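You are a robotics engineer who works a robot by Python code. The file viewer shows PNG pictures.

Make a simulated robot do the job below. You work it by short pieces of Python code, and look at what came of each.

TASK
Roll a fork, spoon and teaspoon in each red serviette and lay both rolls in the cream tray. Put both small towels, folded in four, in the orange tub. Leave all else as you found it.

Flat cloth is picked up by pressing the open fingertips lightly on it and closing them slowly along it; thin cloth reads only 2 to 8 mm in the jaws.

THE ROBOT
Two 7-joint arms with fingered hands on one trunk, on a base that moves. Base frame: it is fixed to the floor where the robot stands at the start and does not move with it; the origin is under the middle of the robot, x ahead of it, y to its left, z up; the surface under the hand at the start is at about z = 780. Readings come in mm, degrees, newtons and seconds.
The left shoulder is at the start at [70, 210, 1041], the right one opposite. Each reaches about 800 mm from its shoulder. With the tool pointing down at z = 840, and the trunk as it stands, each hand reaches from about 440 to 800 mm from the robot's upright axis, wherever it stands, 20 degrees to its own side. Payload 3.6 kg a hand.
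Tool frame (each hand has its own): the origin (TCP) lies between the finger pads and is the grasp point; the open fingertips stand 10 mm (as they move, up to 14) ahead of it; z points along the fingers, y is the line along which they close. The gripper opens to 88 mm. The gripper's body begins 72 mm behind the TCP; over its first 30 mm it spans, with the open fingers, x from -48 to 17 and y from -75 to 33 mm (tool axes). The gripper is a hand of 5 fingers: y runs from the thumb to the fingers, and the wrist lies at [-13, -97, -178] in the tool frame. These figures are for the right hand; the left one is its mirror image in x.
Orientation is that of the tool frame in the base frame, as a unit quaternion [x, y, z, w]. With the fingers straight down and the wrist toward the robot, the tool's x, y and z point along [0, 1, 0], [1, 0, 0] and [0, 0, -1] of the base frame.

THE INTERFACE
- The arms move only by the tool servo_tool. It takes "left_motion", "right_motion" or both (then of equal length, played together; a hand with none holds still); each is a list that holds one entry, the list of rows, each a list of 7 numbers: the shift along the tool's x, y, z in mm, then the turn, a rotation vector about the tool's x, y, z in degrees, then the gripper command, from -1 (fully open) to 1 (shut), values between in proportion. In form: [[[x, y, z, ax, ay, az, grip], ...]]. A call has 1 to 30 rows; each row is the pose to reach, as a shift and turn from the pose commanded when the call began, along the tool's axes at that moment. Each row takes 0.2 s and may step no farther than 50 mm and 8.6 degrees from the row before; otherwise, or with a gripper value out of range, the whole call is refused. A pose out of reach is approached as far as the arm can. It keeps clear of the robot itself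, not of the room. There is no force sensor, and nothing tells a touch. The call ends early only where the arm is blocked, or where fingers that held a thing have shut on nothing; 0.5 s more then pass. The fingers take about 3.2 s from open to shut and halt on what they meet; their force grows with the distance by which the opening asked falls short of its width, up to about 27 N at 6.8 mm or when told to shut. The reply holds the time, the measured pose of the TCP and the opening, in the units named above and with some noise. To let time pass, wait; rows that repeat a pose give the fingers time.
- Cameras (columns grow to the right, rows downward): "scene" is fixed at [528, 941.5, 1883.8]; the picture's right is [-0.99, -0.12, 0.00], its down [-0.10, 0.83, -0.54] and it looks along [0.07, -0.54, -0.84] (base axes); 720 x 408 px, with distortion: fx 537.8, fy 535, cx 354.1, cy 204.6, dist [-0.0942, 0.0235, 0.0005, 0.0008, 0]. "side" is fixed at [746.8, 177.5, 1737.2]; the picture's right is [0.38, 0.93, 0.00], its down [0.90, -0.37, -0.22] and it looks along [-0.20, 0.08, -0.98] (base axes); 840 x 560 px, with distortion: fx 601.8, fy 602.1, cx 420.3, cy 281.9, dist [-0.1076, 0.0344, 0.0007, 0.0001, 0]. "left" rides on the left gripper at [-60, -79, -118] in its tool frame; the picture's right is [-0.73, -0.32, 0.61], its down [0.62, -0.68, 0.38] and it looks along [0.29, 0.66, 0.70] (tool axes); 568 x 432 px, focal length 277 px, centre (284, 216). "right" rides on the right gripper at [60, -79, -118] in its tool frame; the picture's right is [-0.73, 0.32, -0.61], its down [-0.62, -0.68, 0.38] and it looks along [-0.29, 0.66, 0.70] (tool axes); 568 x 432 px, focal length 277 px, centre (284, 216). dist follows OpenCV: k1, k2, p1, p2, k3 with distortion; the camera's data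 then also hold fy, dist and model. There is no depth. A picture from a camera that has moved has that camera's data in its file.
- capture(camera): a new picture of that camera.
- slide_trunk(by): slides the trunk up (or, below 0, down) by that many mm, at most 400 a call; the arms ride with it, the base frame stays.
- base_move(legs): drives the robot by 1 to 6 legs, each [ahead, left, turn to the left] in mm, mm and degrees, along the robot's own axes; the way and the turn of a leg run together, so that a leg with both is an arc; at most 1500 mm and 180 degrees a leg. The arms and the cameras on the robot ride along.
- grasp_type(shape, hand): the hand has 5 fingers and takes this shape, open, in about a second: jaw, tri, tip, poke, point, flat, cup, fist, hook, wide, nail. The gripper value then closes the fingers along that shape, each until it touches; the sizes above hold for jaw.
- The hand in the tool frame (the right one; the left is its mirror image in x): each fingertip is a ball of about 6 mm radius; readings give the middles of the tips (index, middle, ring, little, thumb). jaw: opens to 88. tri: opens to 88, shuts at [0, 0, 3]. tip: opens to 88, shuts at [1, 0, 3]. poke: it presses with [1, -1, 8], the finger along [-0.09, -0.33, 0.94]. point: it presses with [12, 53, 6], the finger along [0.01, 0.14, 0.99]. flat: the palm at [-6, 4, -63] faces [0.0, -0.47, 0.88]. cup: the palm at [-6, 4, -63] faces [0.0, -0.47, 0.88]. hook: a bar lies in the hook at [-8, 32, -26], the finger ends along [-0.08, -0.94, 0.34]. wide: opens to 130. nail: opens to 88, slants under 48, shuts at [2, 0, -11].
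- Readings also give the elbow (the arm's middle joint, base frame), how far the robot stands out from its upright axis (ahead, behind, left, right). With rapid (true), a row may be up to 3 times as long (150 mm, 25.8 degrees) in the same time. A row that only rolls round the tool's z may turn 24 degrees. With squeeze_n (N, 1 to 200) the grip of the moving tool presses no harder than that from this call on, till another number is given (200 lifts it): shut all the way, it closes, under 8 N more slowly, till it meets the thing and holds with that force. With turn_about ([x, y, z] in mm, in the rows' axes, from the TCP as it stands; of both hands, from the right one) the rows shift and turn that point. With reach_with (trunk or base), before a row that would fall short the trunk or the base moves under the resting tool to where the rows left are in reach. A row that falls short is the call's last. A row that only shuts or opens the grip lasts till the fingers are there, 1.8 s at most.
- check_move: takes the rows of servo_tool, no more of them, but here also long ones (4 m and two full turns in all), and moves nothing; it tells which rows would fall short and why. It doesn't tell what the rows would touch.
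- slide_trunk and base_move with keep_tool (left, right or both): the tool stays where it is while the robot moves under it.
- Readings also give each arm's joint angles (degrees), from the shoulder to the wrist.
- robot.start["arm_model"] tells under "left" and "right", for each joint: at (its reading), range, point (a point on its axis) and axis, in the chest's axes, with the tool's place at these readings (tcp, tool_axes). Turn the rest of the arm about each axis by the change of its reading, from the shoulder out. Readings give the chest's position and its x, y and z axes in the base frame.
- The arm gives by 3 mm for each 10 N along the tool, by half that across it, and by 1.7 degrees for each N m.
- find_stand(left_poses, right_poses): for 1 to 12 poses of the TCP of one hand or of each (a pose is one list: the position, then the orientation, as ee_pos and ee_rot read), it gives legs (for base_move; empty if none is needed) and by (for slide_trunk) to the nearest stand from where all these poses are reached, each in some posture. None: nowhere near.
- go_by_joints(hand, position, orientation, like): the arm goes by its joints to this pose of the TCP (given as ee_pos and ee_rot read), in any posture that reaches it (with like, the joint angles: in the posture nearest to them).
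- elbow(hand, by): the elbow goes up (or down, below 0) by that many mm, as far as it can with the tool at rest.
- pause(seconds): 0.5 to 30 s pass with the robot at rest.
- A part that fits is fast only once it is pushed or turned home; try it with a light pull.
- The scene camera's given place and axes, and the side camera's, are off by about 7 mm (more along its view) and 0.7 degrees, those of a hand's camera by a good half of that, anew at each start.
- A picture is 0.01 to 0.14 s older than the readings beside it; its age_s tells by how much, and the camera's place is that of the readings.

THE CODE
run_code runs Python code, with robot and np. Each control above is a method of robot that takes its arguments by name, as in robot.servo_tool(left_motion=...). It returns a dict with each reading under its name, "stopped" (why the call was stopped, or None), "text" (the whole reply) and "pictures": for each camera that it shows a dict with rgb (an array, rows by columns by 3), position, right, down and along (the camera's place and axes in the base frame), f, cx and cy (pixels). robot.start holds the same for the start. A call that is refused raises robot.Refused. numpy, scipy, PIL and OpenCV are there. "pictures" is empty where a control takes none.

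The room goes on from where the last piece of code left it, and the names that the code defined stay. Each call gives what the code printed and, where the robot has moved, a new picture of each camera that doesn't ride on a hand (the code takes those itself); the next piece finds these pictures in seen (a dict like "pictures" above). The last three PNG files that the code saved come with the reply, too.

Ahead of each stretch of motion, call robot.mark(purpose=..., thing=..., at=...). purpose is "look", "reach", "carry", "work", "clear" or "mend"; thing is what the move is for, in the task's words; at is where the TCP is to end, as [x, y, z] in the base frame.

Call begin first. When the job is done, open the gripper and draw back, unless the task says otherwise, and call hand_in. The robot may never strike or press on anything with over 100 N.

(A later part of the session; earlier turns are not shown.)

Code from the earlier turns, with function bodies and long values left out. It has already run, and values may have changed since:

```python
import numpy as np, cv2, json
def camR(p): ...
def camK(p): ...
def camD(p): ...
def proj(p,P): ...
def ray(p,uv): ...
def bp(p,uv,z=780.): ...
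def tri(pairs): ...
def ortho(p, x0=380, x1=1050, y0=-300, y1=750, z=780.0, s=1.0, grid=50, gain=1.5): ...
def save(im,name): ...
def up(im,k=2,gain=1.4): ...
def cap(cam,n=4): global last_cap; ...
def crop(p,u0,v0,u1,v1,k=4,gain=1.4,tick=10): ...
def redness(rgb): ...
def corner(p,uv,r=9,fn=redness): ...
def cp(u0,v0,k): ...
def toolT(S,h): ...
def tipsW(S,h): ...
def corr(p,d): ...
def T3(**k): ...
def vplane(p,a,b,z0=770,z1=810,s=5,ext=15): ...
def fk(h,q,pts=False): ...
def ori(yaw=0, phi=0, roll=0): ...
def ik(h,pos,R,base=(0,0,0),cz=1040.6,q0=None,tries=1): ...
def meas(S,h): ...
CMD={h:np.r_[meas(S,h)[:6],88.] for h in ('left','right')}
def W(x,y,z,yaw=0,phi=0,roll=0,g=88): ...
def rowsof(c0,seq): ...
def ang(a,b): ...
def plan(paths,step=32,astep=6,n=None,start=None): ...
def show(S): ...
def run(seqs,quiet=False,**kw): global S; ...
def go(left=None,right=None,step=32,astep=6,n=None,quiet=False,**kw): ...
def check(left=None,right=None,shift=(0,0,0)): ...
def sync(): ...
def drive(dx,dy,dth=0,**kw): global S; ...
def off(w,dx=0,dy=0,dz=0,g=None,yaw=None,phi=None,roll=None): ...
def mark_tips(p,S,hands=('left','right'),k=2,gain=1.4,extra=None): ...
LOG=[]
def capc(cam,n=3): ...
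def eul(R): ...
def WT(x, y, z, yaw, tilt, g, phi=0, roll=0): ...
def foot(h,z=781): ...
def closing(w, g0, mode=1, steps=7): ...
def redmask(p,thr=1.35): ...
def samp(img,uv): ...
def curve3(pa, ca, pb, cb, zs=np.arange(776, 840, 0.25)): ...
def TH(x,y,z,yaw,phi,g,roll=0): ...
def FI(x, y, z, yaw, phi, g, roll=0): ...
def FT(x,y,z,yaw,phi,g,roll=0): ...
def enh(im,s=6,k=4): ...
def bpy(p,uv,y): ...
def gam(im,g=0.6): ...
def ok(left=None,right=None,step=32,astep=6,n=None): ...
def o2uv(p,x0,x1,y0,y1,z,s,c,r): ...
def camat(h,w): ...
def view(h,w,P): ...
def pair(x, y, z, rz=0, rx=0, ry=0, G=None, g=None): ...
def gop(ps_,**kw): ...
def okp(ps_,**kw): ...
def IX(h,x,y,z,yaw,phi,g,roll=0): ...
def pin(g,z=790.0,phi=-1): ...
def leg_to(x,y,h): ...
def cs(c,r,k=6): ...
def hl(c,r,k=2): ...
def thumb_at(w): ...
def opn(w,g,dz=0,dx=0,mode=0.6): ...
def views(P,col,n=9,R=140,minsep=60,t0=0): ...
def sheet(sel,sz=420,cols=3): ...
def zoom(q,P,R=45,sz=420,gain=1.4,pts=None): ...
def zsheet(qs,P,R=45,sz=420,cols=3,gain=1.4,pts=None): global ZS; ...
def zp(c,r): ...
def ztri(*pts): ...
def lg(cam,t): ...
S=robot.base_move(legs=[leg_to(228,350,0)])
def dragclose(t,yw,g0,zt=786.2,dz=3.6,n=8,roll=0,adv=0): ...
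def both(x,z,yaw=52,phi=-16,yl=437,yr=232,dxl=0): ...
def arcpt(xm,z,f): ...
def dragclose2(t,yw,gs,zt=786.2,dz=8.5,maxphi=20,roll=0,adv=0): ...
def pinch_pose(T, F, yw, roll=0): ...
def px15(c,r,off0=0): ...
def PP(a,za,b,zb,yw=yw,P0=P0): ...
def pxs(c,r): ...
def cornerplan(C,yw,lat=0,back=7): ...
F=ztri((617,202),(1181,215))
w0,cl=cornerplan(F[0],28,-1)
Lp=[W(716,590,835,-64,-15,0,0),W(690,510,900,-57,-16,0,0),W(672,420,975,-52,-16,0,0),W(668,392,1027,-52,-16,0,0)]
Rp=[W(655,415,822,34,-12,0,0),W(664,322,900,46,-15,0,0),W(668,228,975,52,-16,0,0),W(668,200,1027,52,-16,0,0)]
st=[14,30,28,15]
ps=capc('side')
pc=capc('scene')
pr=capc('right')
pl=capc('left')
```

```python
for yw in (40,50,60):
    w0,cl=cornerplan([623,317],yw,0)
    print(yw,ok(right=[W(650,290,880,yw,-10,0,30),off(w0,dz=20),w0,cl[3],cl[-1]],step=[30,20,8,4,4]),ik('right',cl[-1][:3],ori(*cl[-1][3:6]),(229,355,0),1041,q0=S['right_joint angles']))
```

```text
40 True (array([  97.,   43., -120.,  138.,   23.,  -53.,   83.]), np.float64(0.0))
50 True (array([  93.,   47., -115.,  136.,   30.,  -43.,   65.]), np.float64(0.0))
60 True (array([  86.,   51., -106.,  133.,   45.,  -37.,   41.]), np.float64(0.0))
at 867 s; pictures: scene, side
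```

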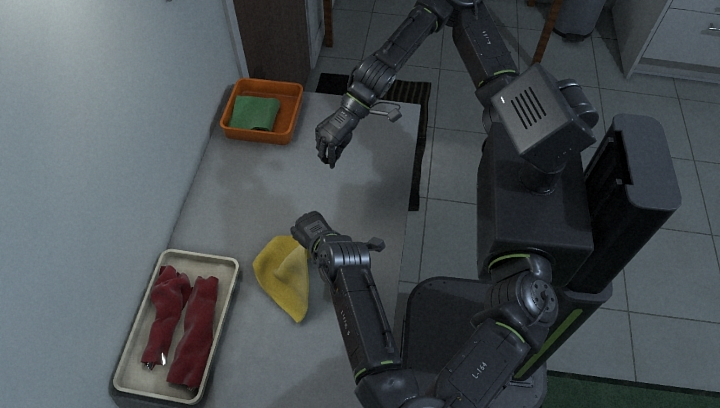

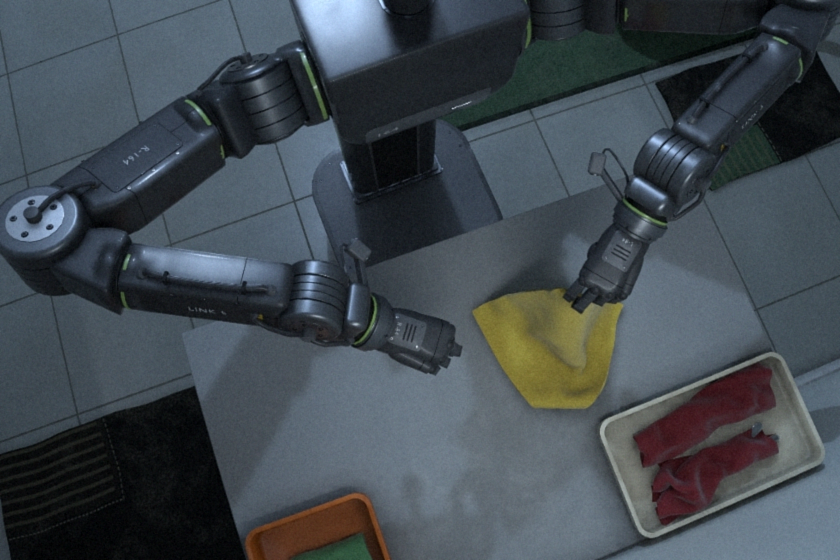

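```python
Lp=[W(672,448,930,-54,-16,0,0),W(668,470,885,-56,-16,0,0),W(668,474,872,-56,-16,0,0)]
Rp=[W(660,260,925,51,-12,0,12),W(645,305,862,49,-8,0,28),W(638,325,828,47,-6,0,36)]
if ok(left=Lp,right=Rp,step=[24,26,16]):
    robot.mark(purpose='mend',thing='yellow towel, the corner that slipped',at=[627,321,790])
    go(left=Lp,right=Rp,step=[22,24,16],squeeze_n=14)
    ps=capc('side'); pc=capc('scene'); pr=capc('right'); pl=capc('left')
    save(zsheet([pr,pl,pc],[630,325,785],R=50,sz=520,cols=3),'b.png')
```

```text
left: [668.0, 475.2, 871.7, -56.0, -16.0, -0.2, 4.8] err [0.0, 1.2, -0.3, 0.0, -0.0, -0.2] j [109, 68, -116, 130, 80, -26, 11]
 right: [638.0, 325.9, 828.3, 46.7, -6.1, -0.1, 34.9] err [0.0, 0.9, 0.3, -0.3, -0.1, -0.1] j [107, 40, -118, 134, 45, -44, 69]
 t 871.4 base [229.1, 355.0, -0.1] chest z 1040.4 stopped: None
at 871 s; pictures: scene, side, b.png
```

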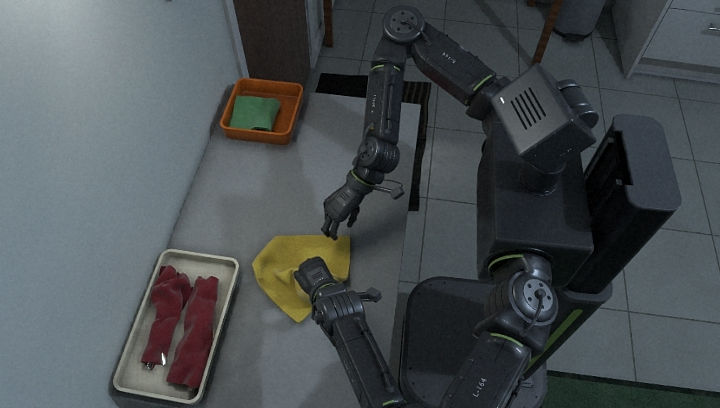

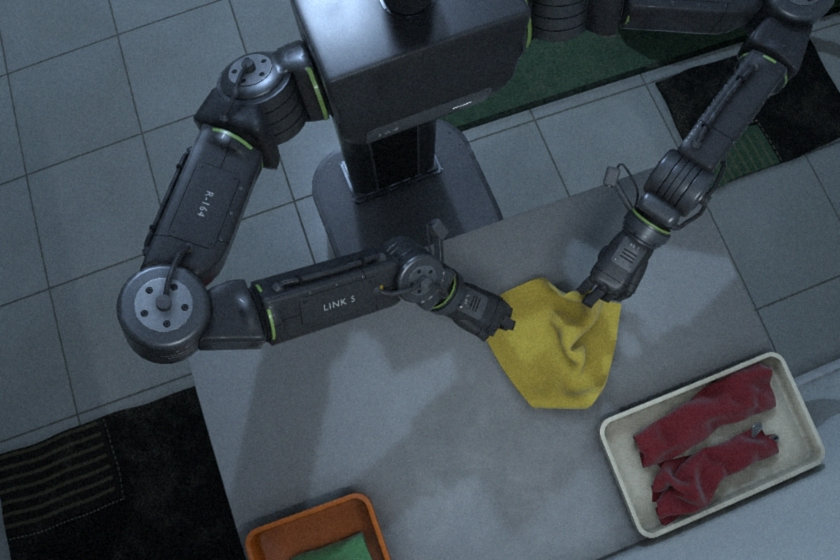

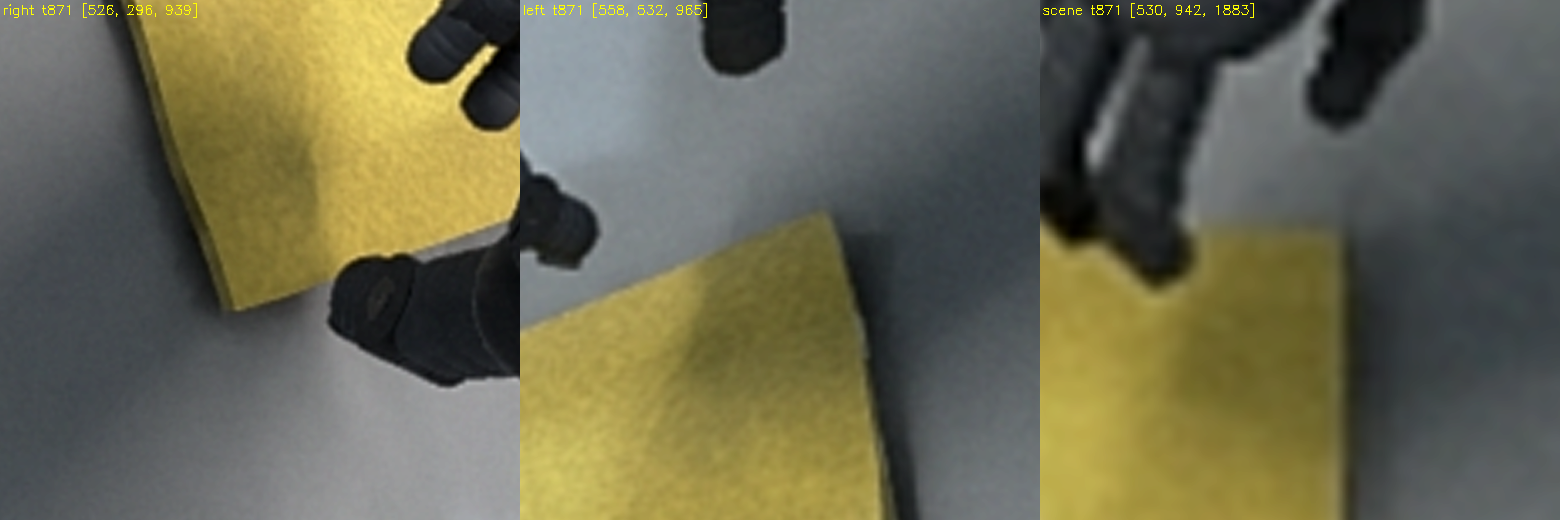

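```python
F=ztri((233,309),(830,211),(1340,233)); print(F)
print([bp(*zp(c,r),785)[0].round() for c,r in [(140,0),(185,170),(510,218)]])
save(zsheet([pr,pl],CMD['left'][:3],R=40,sz=560,cols=2,gain=1.5),'b.png')
```

```text
(array([622. , 317.2, 785.1]), array([0.2, 1.3, 1.4]))
[array([617., 381., 785.]), array([618., 344., 785.]), array([704., 324., 785.])]
at 871 s; pictures: b.png
```

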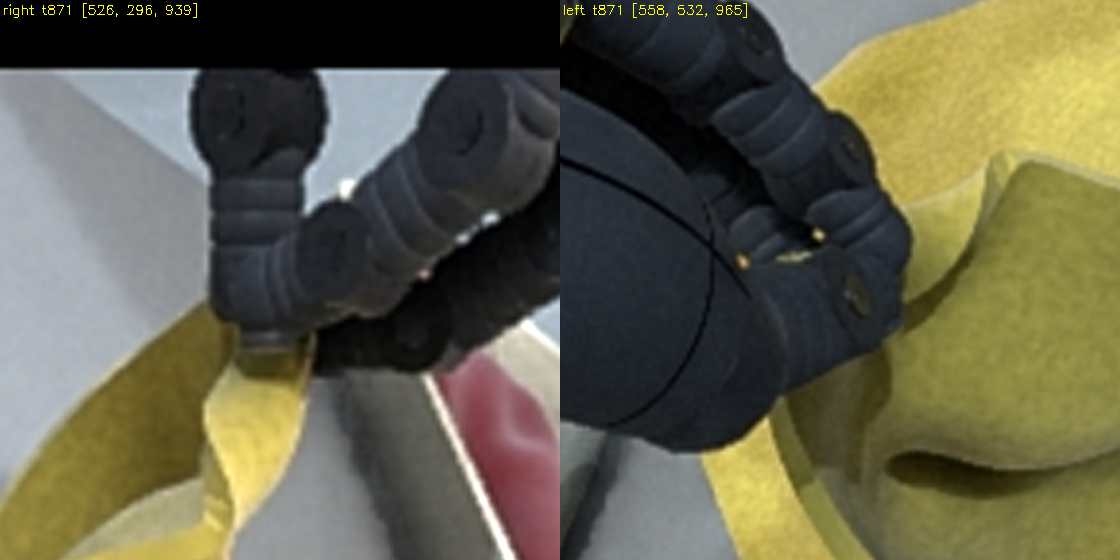

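```python
def cornerplan(C,yw,lat=0,back=7,g0=30,n=8):
    u=np.array([np.cos(np.radians(yw)),np.sin(np.radians(yw))]); v=np.array([-u[1],u[0]])
    t=np.array(C[:2])-back*u+lat*v
    return TH(*t,786.2,yw,-np.degrees(np.arcsin(3.6/(g0+12.3))),g0),dragclose(t,yw,g0,adv=5,n=n)
w0,cl=cornerplan(F[0],49,0,8,37,9)
Rp=[off(w0,dz=18),off(w0,dz=6),w0]
if ok(right=Rp+[cl[3],cl[-1]],step=[18,12,6,4,4]):
    go(right=Rp,step=[18,12,6],quiet=True,squeeze_n=12)
    run({'right':np.array(cl+[cl[-1]])},squeeze_n=12)
    pr=capc('right'); pl=capc('left')
    save(np.vstack([zsheet([pr,pl],CMD['right'][:3],R=45,sz=520,cols=2),zsheet([pr,pl],CMD['left'][:3],R=40,sz=520,cols=2)]),'b.png')
```

```text
left: [667.9, 475.0, 871.7, -56.0, -16.0, -0.2, 4.8] err [-0.1, 1.0, -0.3, 0.0, -0.0, -0.2] j [108, 68, -116, 130, 80, -26, 11]
 right: [623.6, 320.1, 791.0, 48.7, -10.1, -0.1, 7.8] err [-0.2, 0.8, 1.2, -0.3, 0.1, -0.1] j [97, 44, -119, 136, 28, -43, 72]
 t 875.1 base [229.1, 355.0, -0.1] chest z 1041.2 stopped: None
at 875 s; pictures: scene, side, b.png
```

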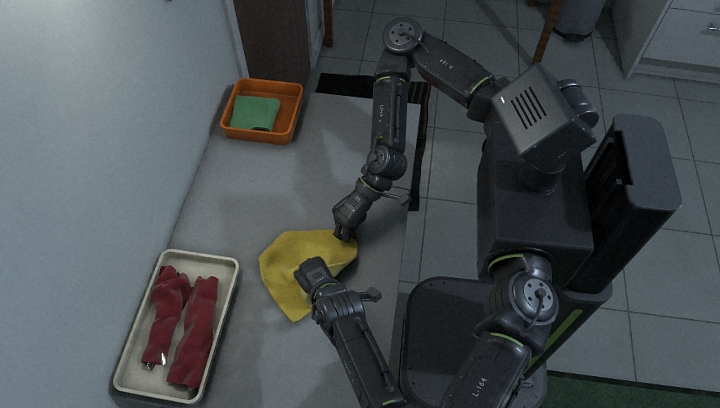

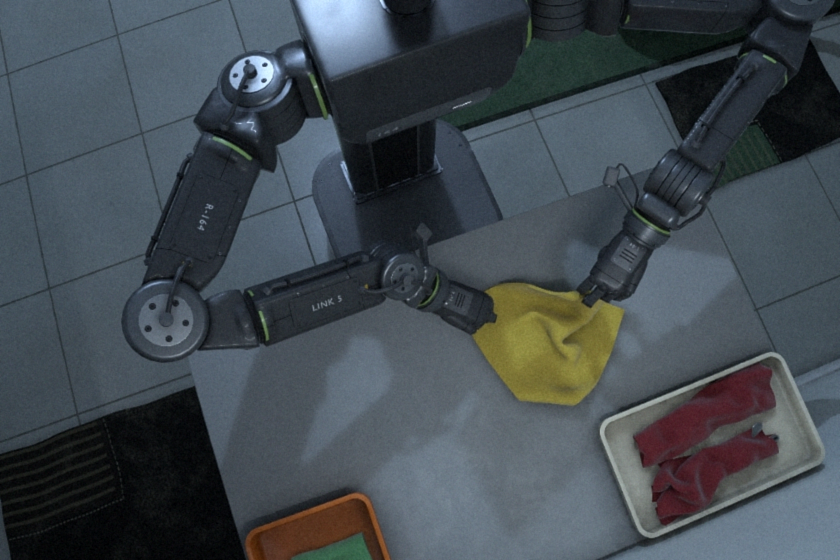

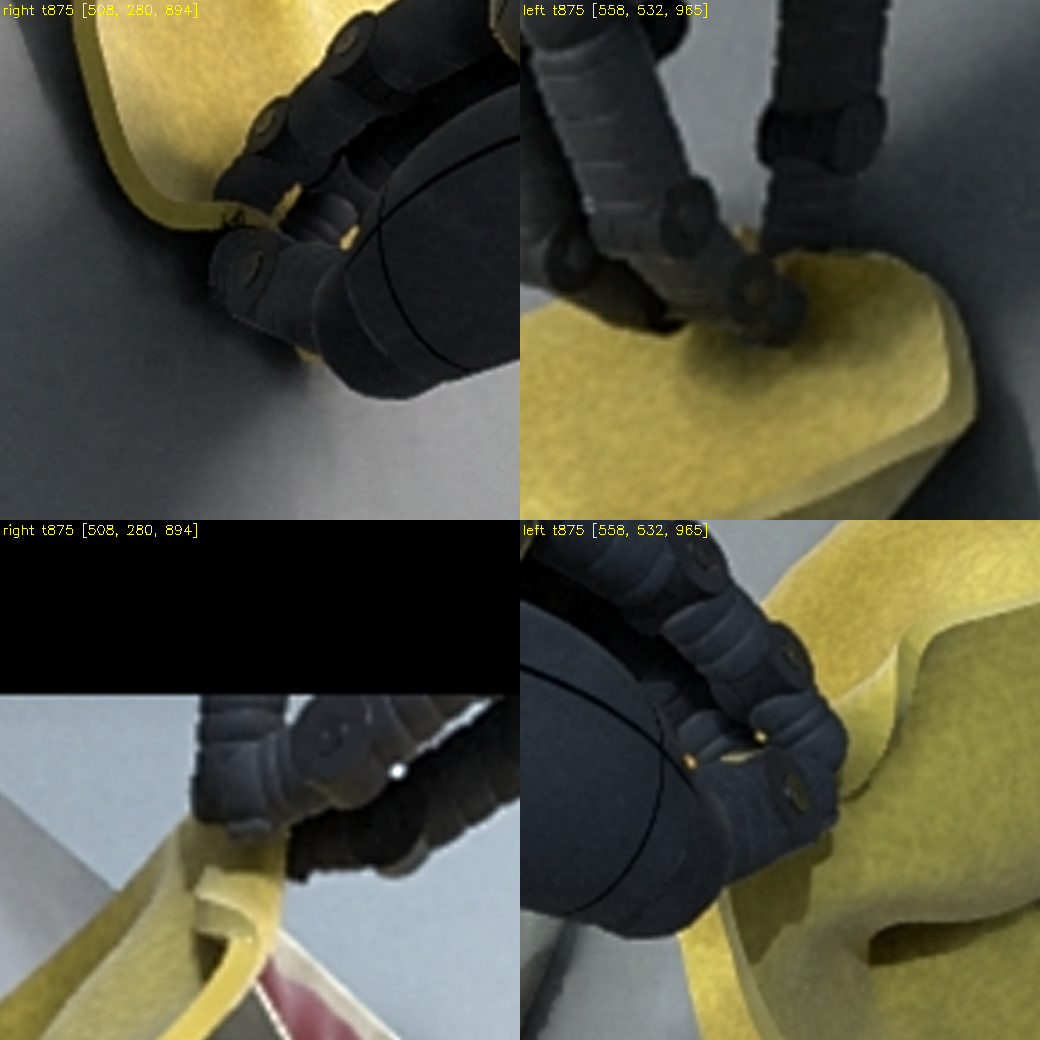

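```python
Lp=[W(668,476,880,-56,-16,0,0),W(668,468,915,-54,-16,0,0),W(668,452,975,-52,-16,0,0),W(668,442,1030,-52,-16,0,0)]
Rp=[W(630,318,820,50,-13,0,0),W(650,288,900,51,-16,0,0),W(665,265,975,52,-16,0,0),W(668,254,1030,52,-16,0,0)]
st=[13,22,20,15]
if ok(left=Lp,right=Rp,step=st):
    robot.mark(purpose='work',thing='yellow towel, hung open by two corners for the first fold',at=[668,254,1030])
    go(left=Lp,right=Rp,step=st)
    ps=capc('side',2); pc=capc('scene',2); pr=capc('right',2); pl=capc('left',2)
    save(np.hstack([up(pr['rgb'],1.5,1.4),up(pl['rgb'],1.5,1.4)]),'c.png')
    save(np.vstack([zsheet([pr,pl],CMD['right'][:3],R=40,sz=480,cols=2,gain=1.7),zsheet([pr,pl],CMD['left'][:3],R=40,sz=480,cols=2,gain=1.7)]),'b.png')
```

```text
left: [668.1, 442.8, 1030.1, -52.1, -16.0, -0.2, 4.6] err [0.1, 0.8, 0.1, -0.1, -0.0, -0.2] j [128, 60, -105, 126, 100, -43, 19]
 right: [668.0, 255.0, 1030.1, 51.9, -16.0, 0.1, 5.8] err [0.0, 1.0, 0.1, -0.1, -0.0, 0.1] j [139, 58, -118, 126, 106, -36, 16]
 t 878.7 base [229.1, 355.0, -0.1] chest z 1040.2 stopped: None
at 880 s; pictures: scene, side, c.png, b.png
```

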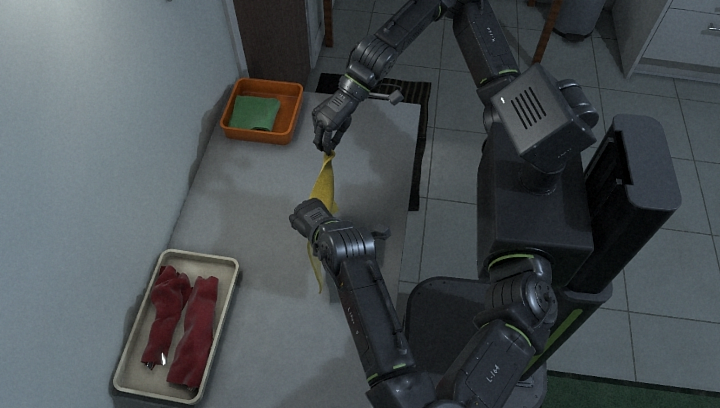

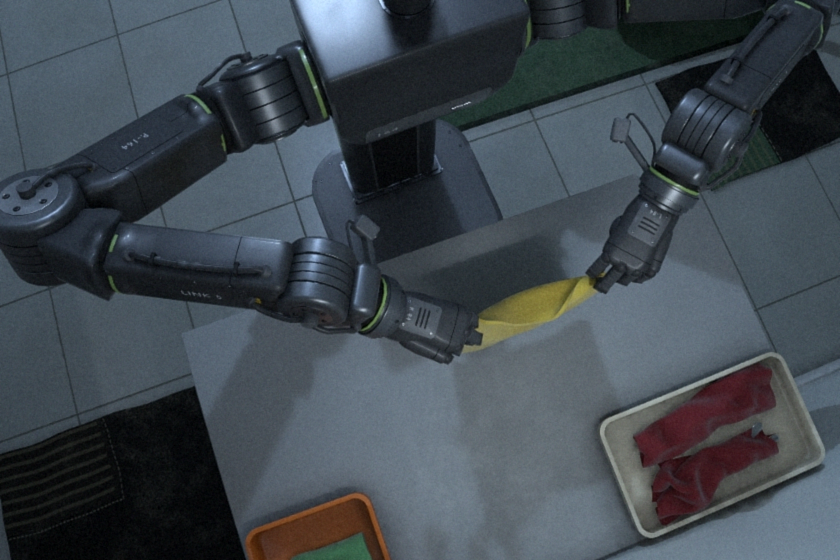

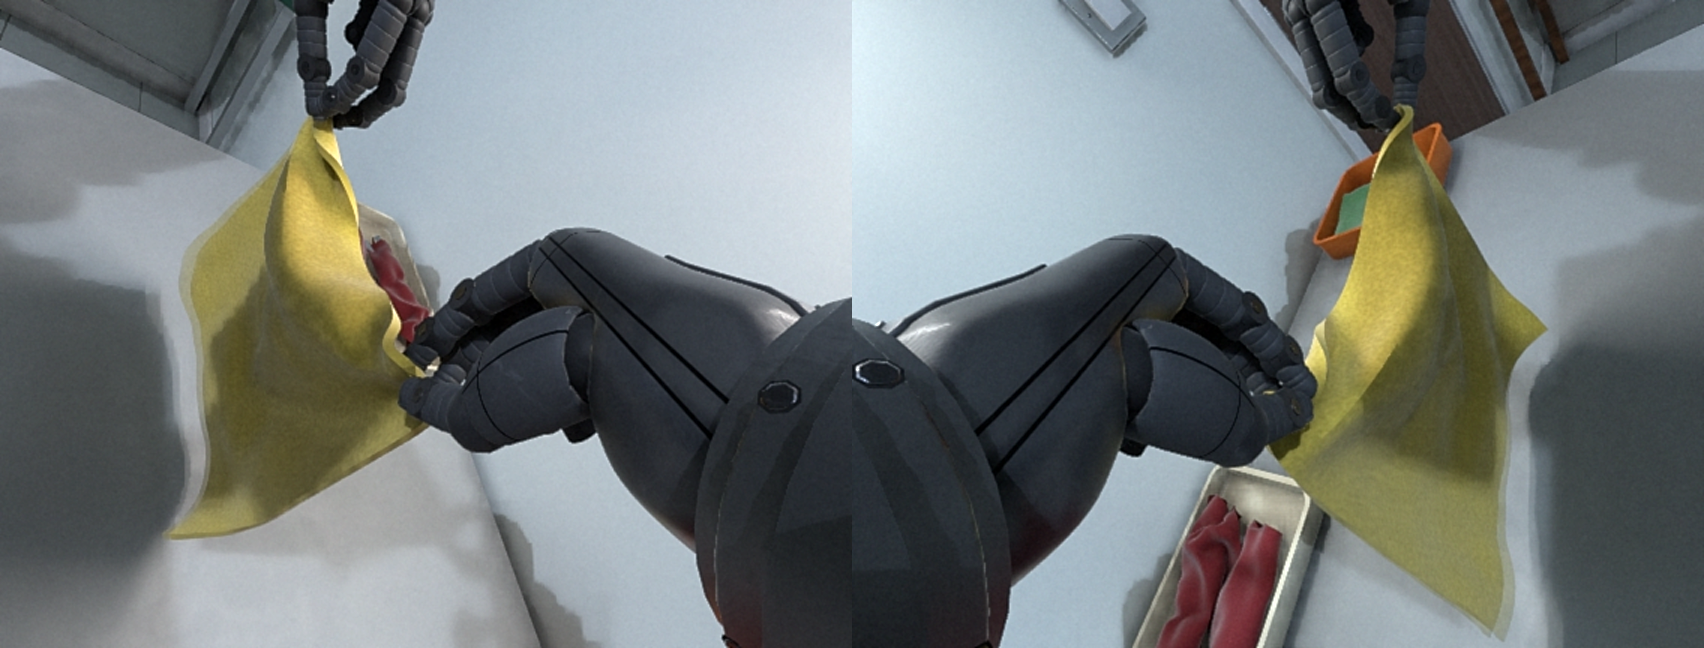

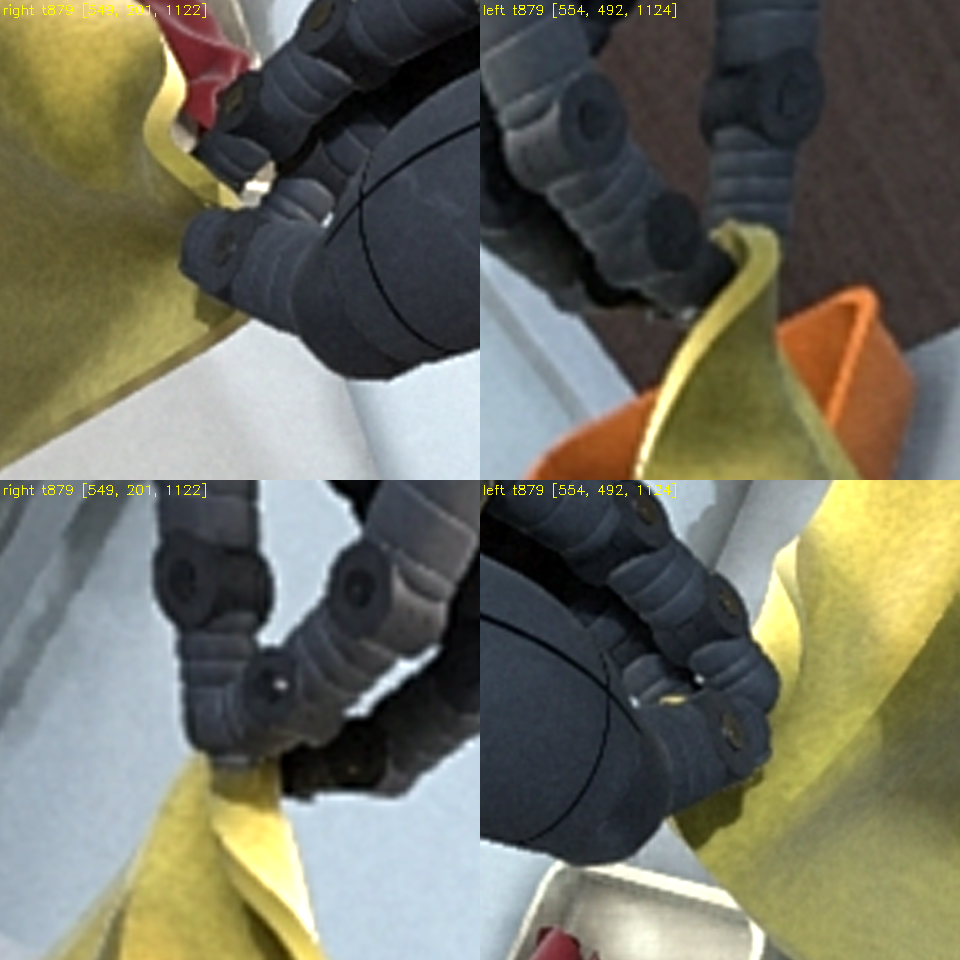

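```python
pts=[(670,1010,3),(700,988,5),(746,947,6),(794,896,6)]
Lp=[W(x,442+d,z,-52,-16,0,0) for x,z,d in pts]; Rp=[W(x,254-d,z,52,-16,0,0) for x,z,d in pts]
robot.mark(purpose='work',thing='yellow towel, first fold',at=[794,248,896])
st=[12,14,20,20]
if ok(left=Lp,right=Rp,step=st):
    go(left=Lp,right=Rp,step=st)
    ps=capc('side'); pc=capc('scene',2); pr=capc('right',2); pl=capc('left',2)
    save(np.hstack([up(pr['rgb'],1.5,1.3),up(pl['rgb'],1.5,1.3)]),'c.png')
    save(ortho(ps,620,860,190,510,785,3.2,grid=20,gain=1.3),'b.png')
```

```text
left: [794.0, 448.4, 896.1, -52.0, -16.1, 0.1, 4.6] err [0.0, 0.4, 0.1, -0.0, -0.1, 0.1] j [105, 49, -110, 103, 98, -27, -1]
 right: [793.7, 248.5, 895.9, 52.0, -16.1, -0.1, 5.8] err [-0.3, 0.5, -0.1, 0.0, -0.1, -0.1] j [113, 47, -120, 103, 107, -21, -6]
 t 883.4 base [229.1, 355.0, -0.1] chest z 1039.9 stopped: None
at 884 s; pictures: scene, side, c.png, b.png
```

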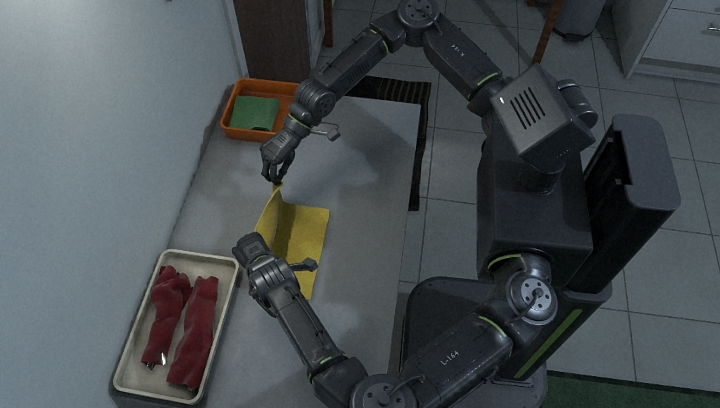

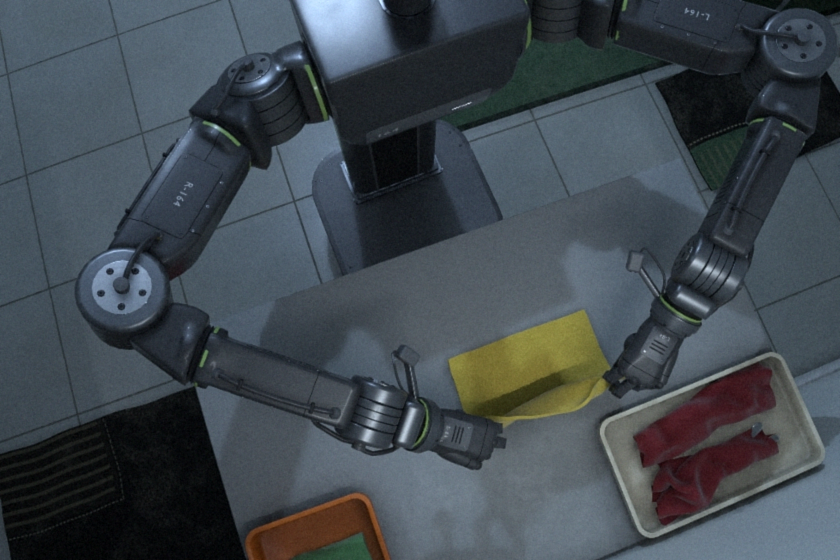

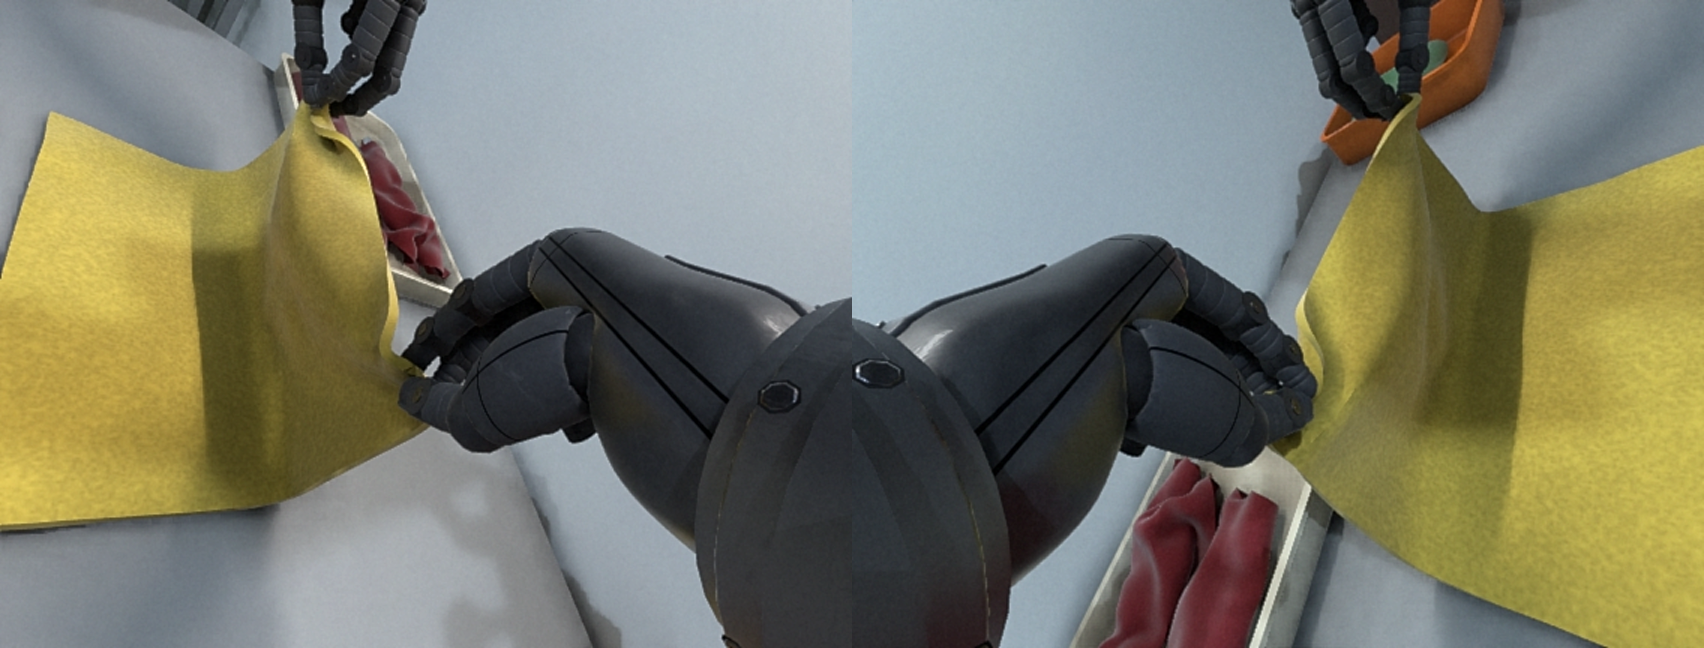

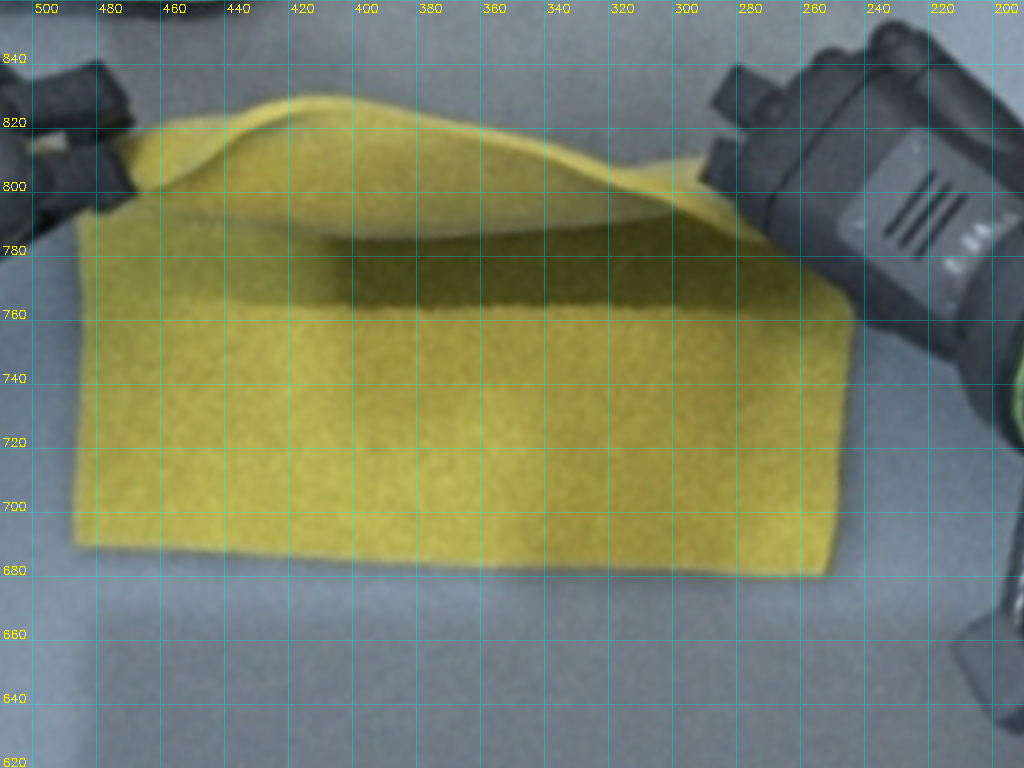

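```python
qr=lg('right',879); ql=lg('left',879); print(qr['t'],ql['t'])
print('G',tri([(qr,px15(170,537)),(ql,px15(1547,328,852))]))
print('H',tri([(qr,px15(190,252)),(ql,px15(1500,636,852))]))
q1=[q for q in LOG if q['cam']=='right' and abs(q['t']-773)<0.6][-1]; q2=[q for q in LOG if q['cam']=='left' and abs(q['t']-773)<0.6][-1]
print('old G',tri([(q1,px15(233,547)),(q2,px15(1510,345,852))]))
print(tipsW(S,'left').round(1),tipsW(S,'right').round(1))
save(np.vstack([zsheet([pr,pl,pc],CMD['right'][:3],R=35,sz=480,cols=3,gain=1.6),zsheet([pr,pl,ps],CMD['left'][:3],R=35,sz=480,cols=3,gain=1.6)]),'b.png')
```

```text
878.7 878.7
G (array([655.53461614, 265.15681856, 814.00091284]), [np.float64(1.697287876217519), np.float64(1.6972878762174455)])
H (array([664.659939  , 483.84933014, 843.87645188]), [np.float64(1.898010092897253), np.float64(1.8980100928972237)])
old G (array([696.26049631, 202.37807302, 788.13104294]), [np.float64(4.071634577832464), np.float64(4.071634577832533)])
[[789.8 442.6 896.2]
 [805.4 446.2 896.4]
 [798.8 476.4 947.7]
 [805.8 482.7 952.2]
 [790.6 450.6 894.2]] [[793.2 260.3 895.4]
 [802.7 249.4 895.5]
 [798.7 219.8 947.8]
 [804.8 212.4 951.8]
 [790.4 246.8 893.6]]
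at 884 s; pictures: b.png
```

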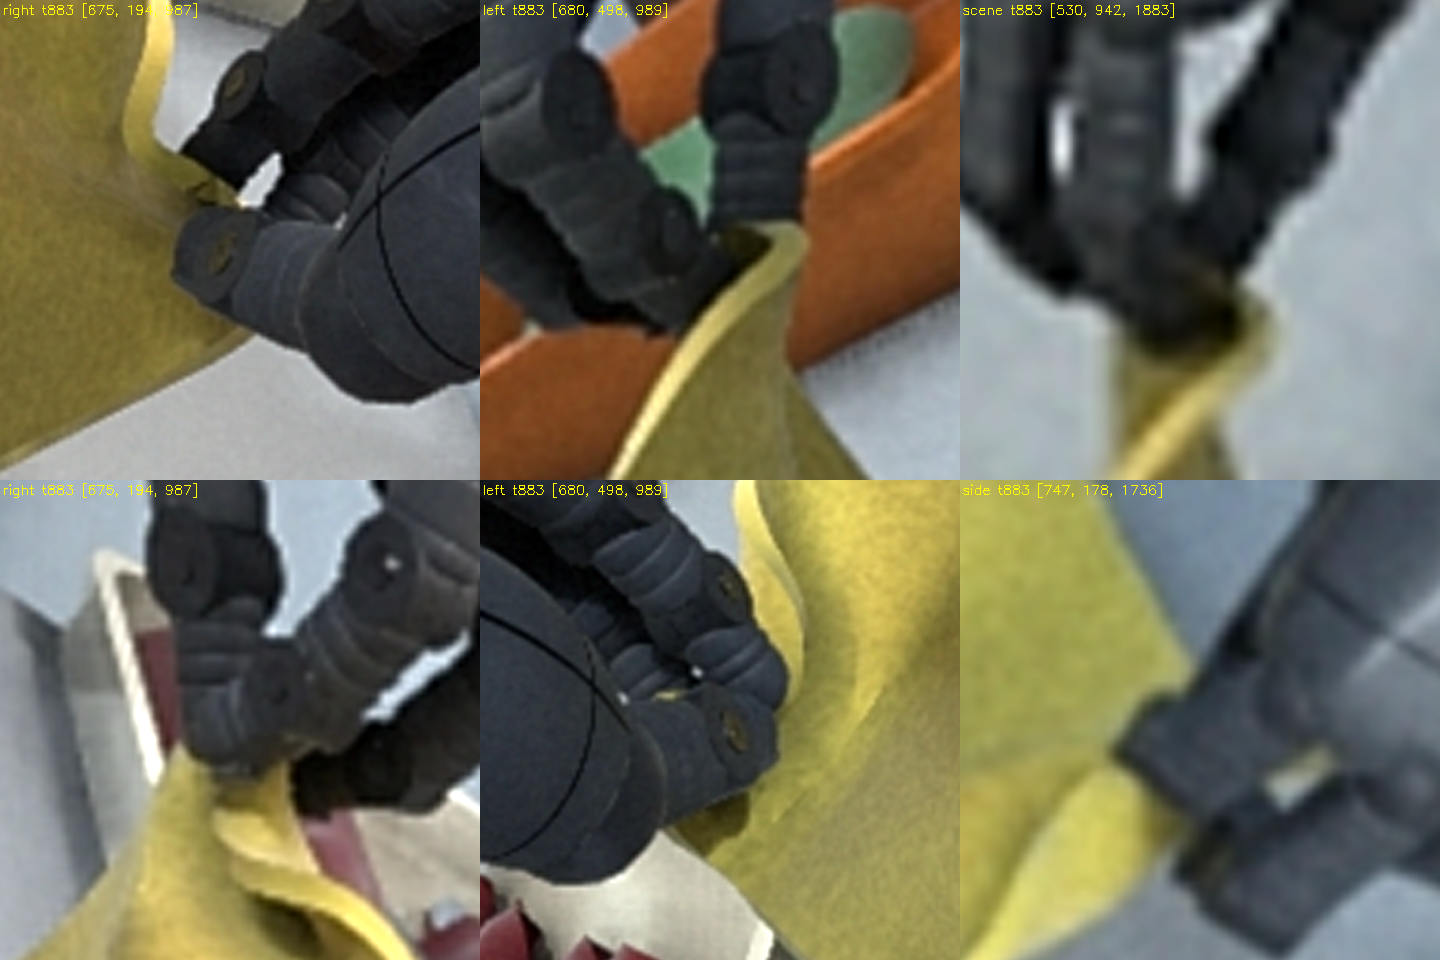

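```python
Lp=[W(768,454,888,-52,-16,0,0),W(733,463,866,-52,-15,0,0),W(708,470,834,-52,-14,0,0),W(698,473.5,803,-52,-12,0,0)]
Rp=[W(764,252,888,52,-16,0,0),W(729,258,866,52,-15,0,0),W(704,262,834,52,-14,0,0),W(694,263.5,803,52,-12,0,0)]
st=[20,20,18,11]
if ok(left=Lp,right=Rp,step=st):
    go(left=Lp,right=Rp,step=st)
    ps=capc('side'); pc=capc('scene'); pr=capc('right'); pl=capc('left')
    save(np.vstack([zsheet([pr,pl],CMD['right'][:3],R=45,sz=500,cols=2,gain=1.4),zsheet([pr,pl],CMD['left'][:3],R=45,sz=500,cols=2,gain=1.4)]),'c.png')
    save(ortho(ps,620,860,190,510,788,3.2,grid=20,gain=1.3),'b.png')
```

```text
left: [698.3, 474.7, 802.7, -52.2, -12.1, -0.1, 4.6] err [0.3, 1.2, -0.3, -0.2, -0.1, -0.1] j [99, 61, -117, 122, 65, -24, 23]
 right: [693.9, 263.8, 803.1, 52.0, -12.1, 0.1, 5.8] err [-0.1, 0.3, 0.1, -0.0, -0.1, 0.1] j [99, 54, -117, 123, 52, -26, 39]
 t 887.2 base [229.1, 355.0, -0.1] chest z 1040.9 stopped: None
at 887 s; pictures: scene, side, c.png, b.png
```

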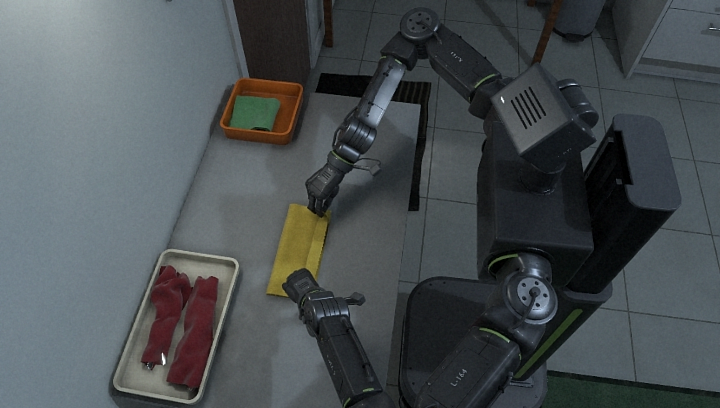

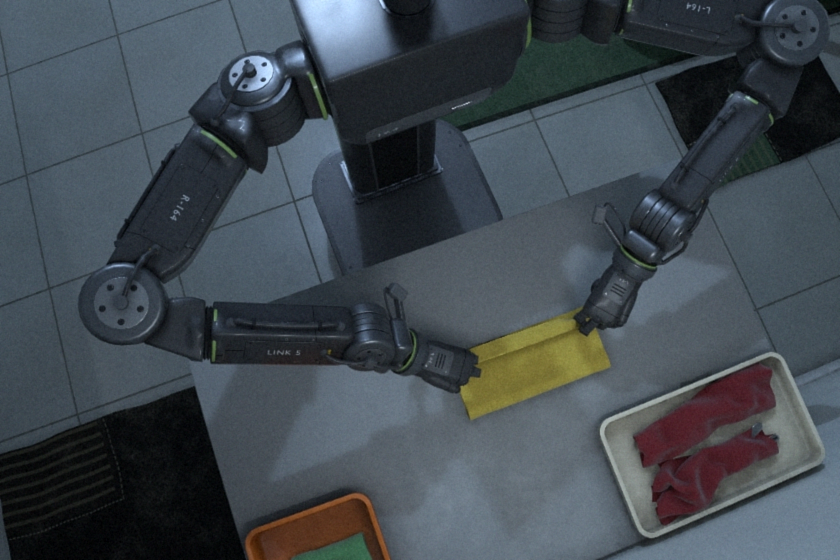

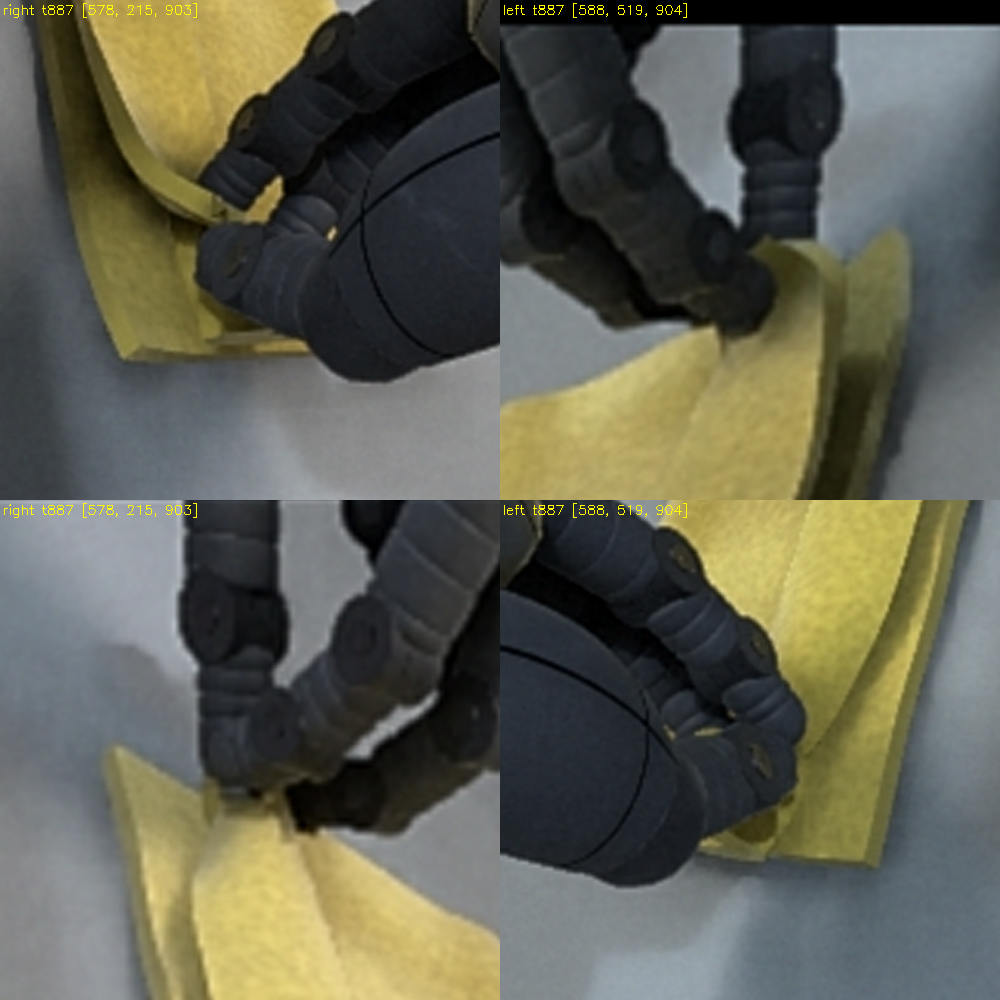

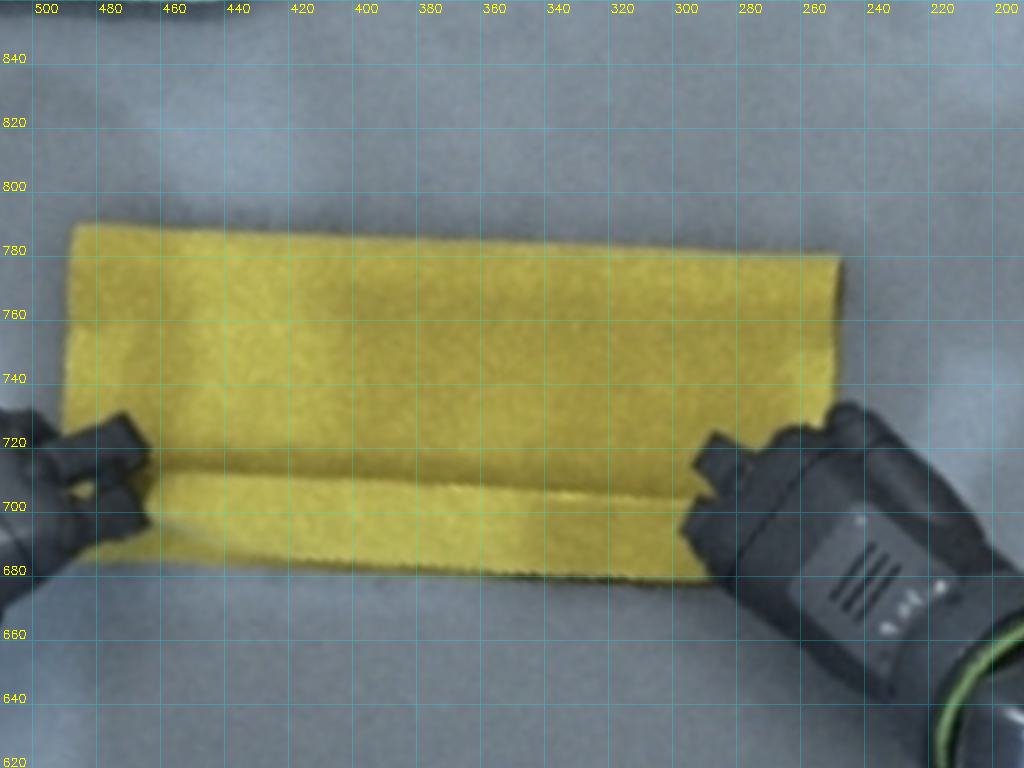

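```python
Lp=[W(712,473,830,-52,-13,0,0),W(755,470,866,-52,-15,0,0),W(800,468,888,-52,-16,0,0)]
Rp=[W(708,261,830,52,-13,0,0),W(750,257,866,52,-15,0,0),W(793,255,888,52,-16,0,0)]
st=[16,22,20]
if ok(left=Lp,right=Rp,step=st):
    robot.mark(purpose='mend',thing='yellow towel, a pleat in the first fold',at=[694,263,803])
    go(left=Lp,right=Rp,step=st)
    ps=capc('side'); pc=capc('scene',2); pr=capc('right',2); pl=capc('left',2)
    save(np.hstack([up(pr['rgb'],1.5,1.3),up(pl['rgb'],1.5,1.3)]),'c.png')
    save(ortho(ps,620,860,190,510,785,3.2,grid=20,gain=1.3),'b.png')
```

```text
left: [800.5, 469.0, 887.5, -51.9, -15.9, 0.1, 4.6] err [0.5, 1.0, -0.5, 0.1, 0.1, 0.1] j [104, 51, -110, 101, 103, -27, -8]
 right: [792.6, 255.7, 888.5, 52.2, -15.7, 0.3, 5.6] err [-0.4, 0.7, 0.5, 0.2, 0.3, 0.3] j [109, 47, -117, 103, 102, -23, -2]
 t 889.3 base [229.1, 355.0, -0.1] chest z 1040.9 stopped: None
at 890 s; pictures: scene, side, c.png, b.png
```

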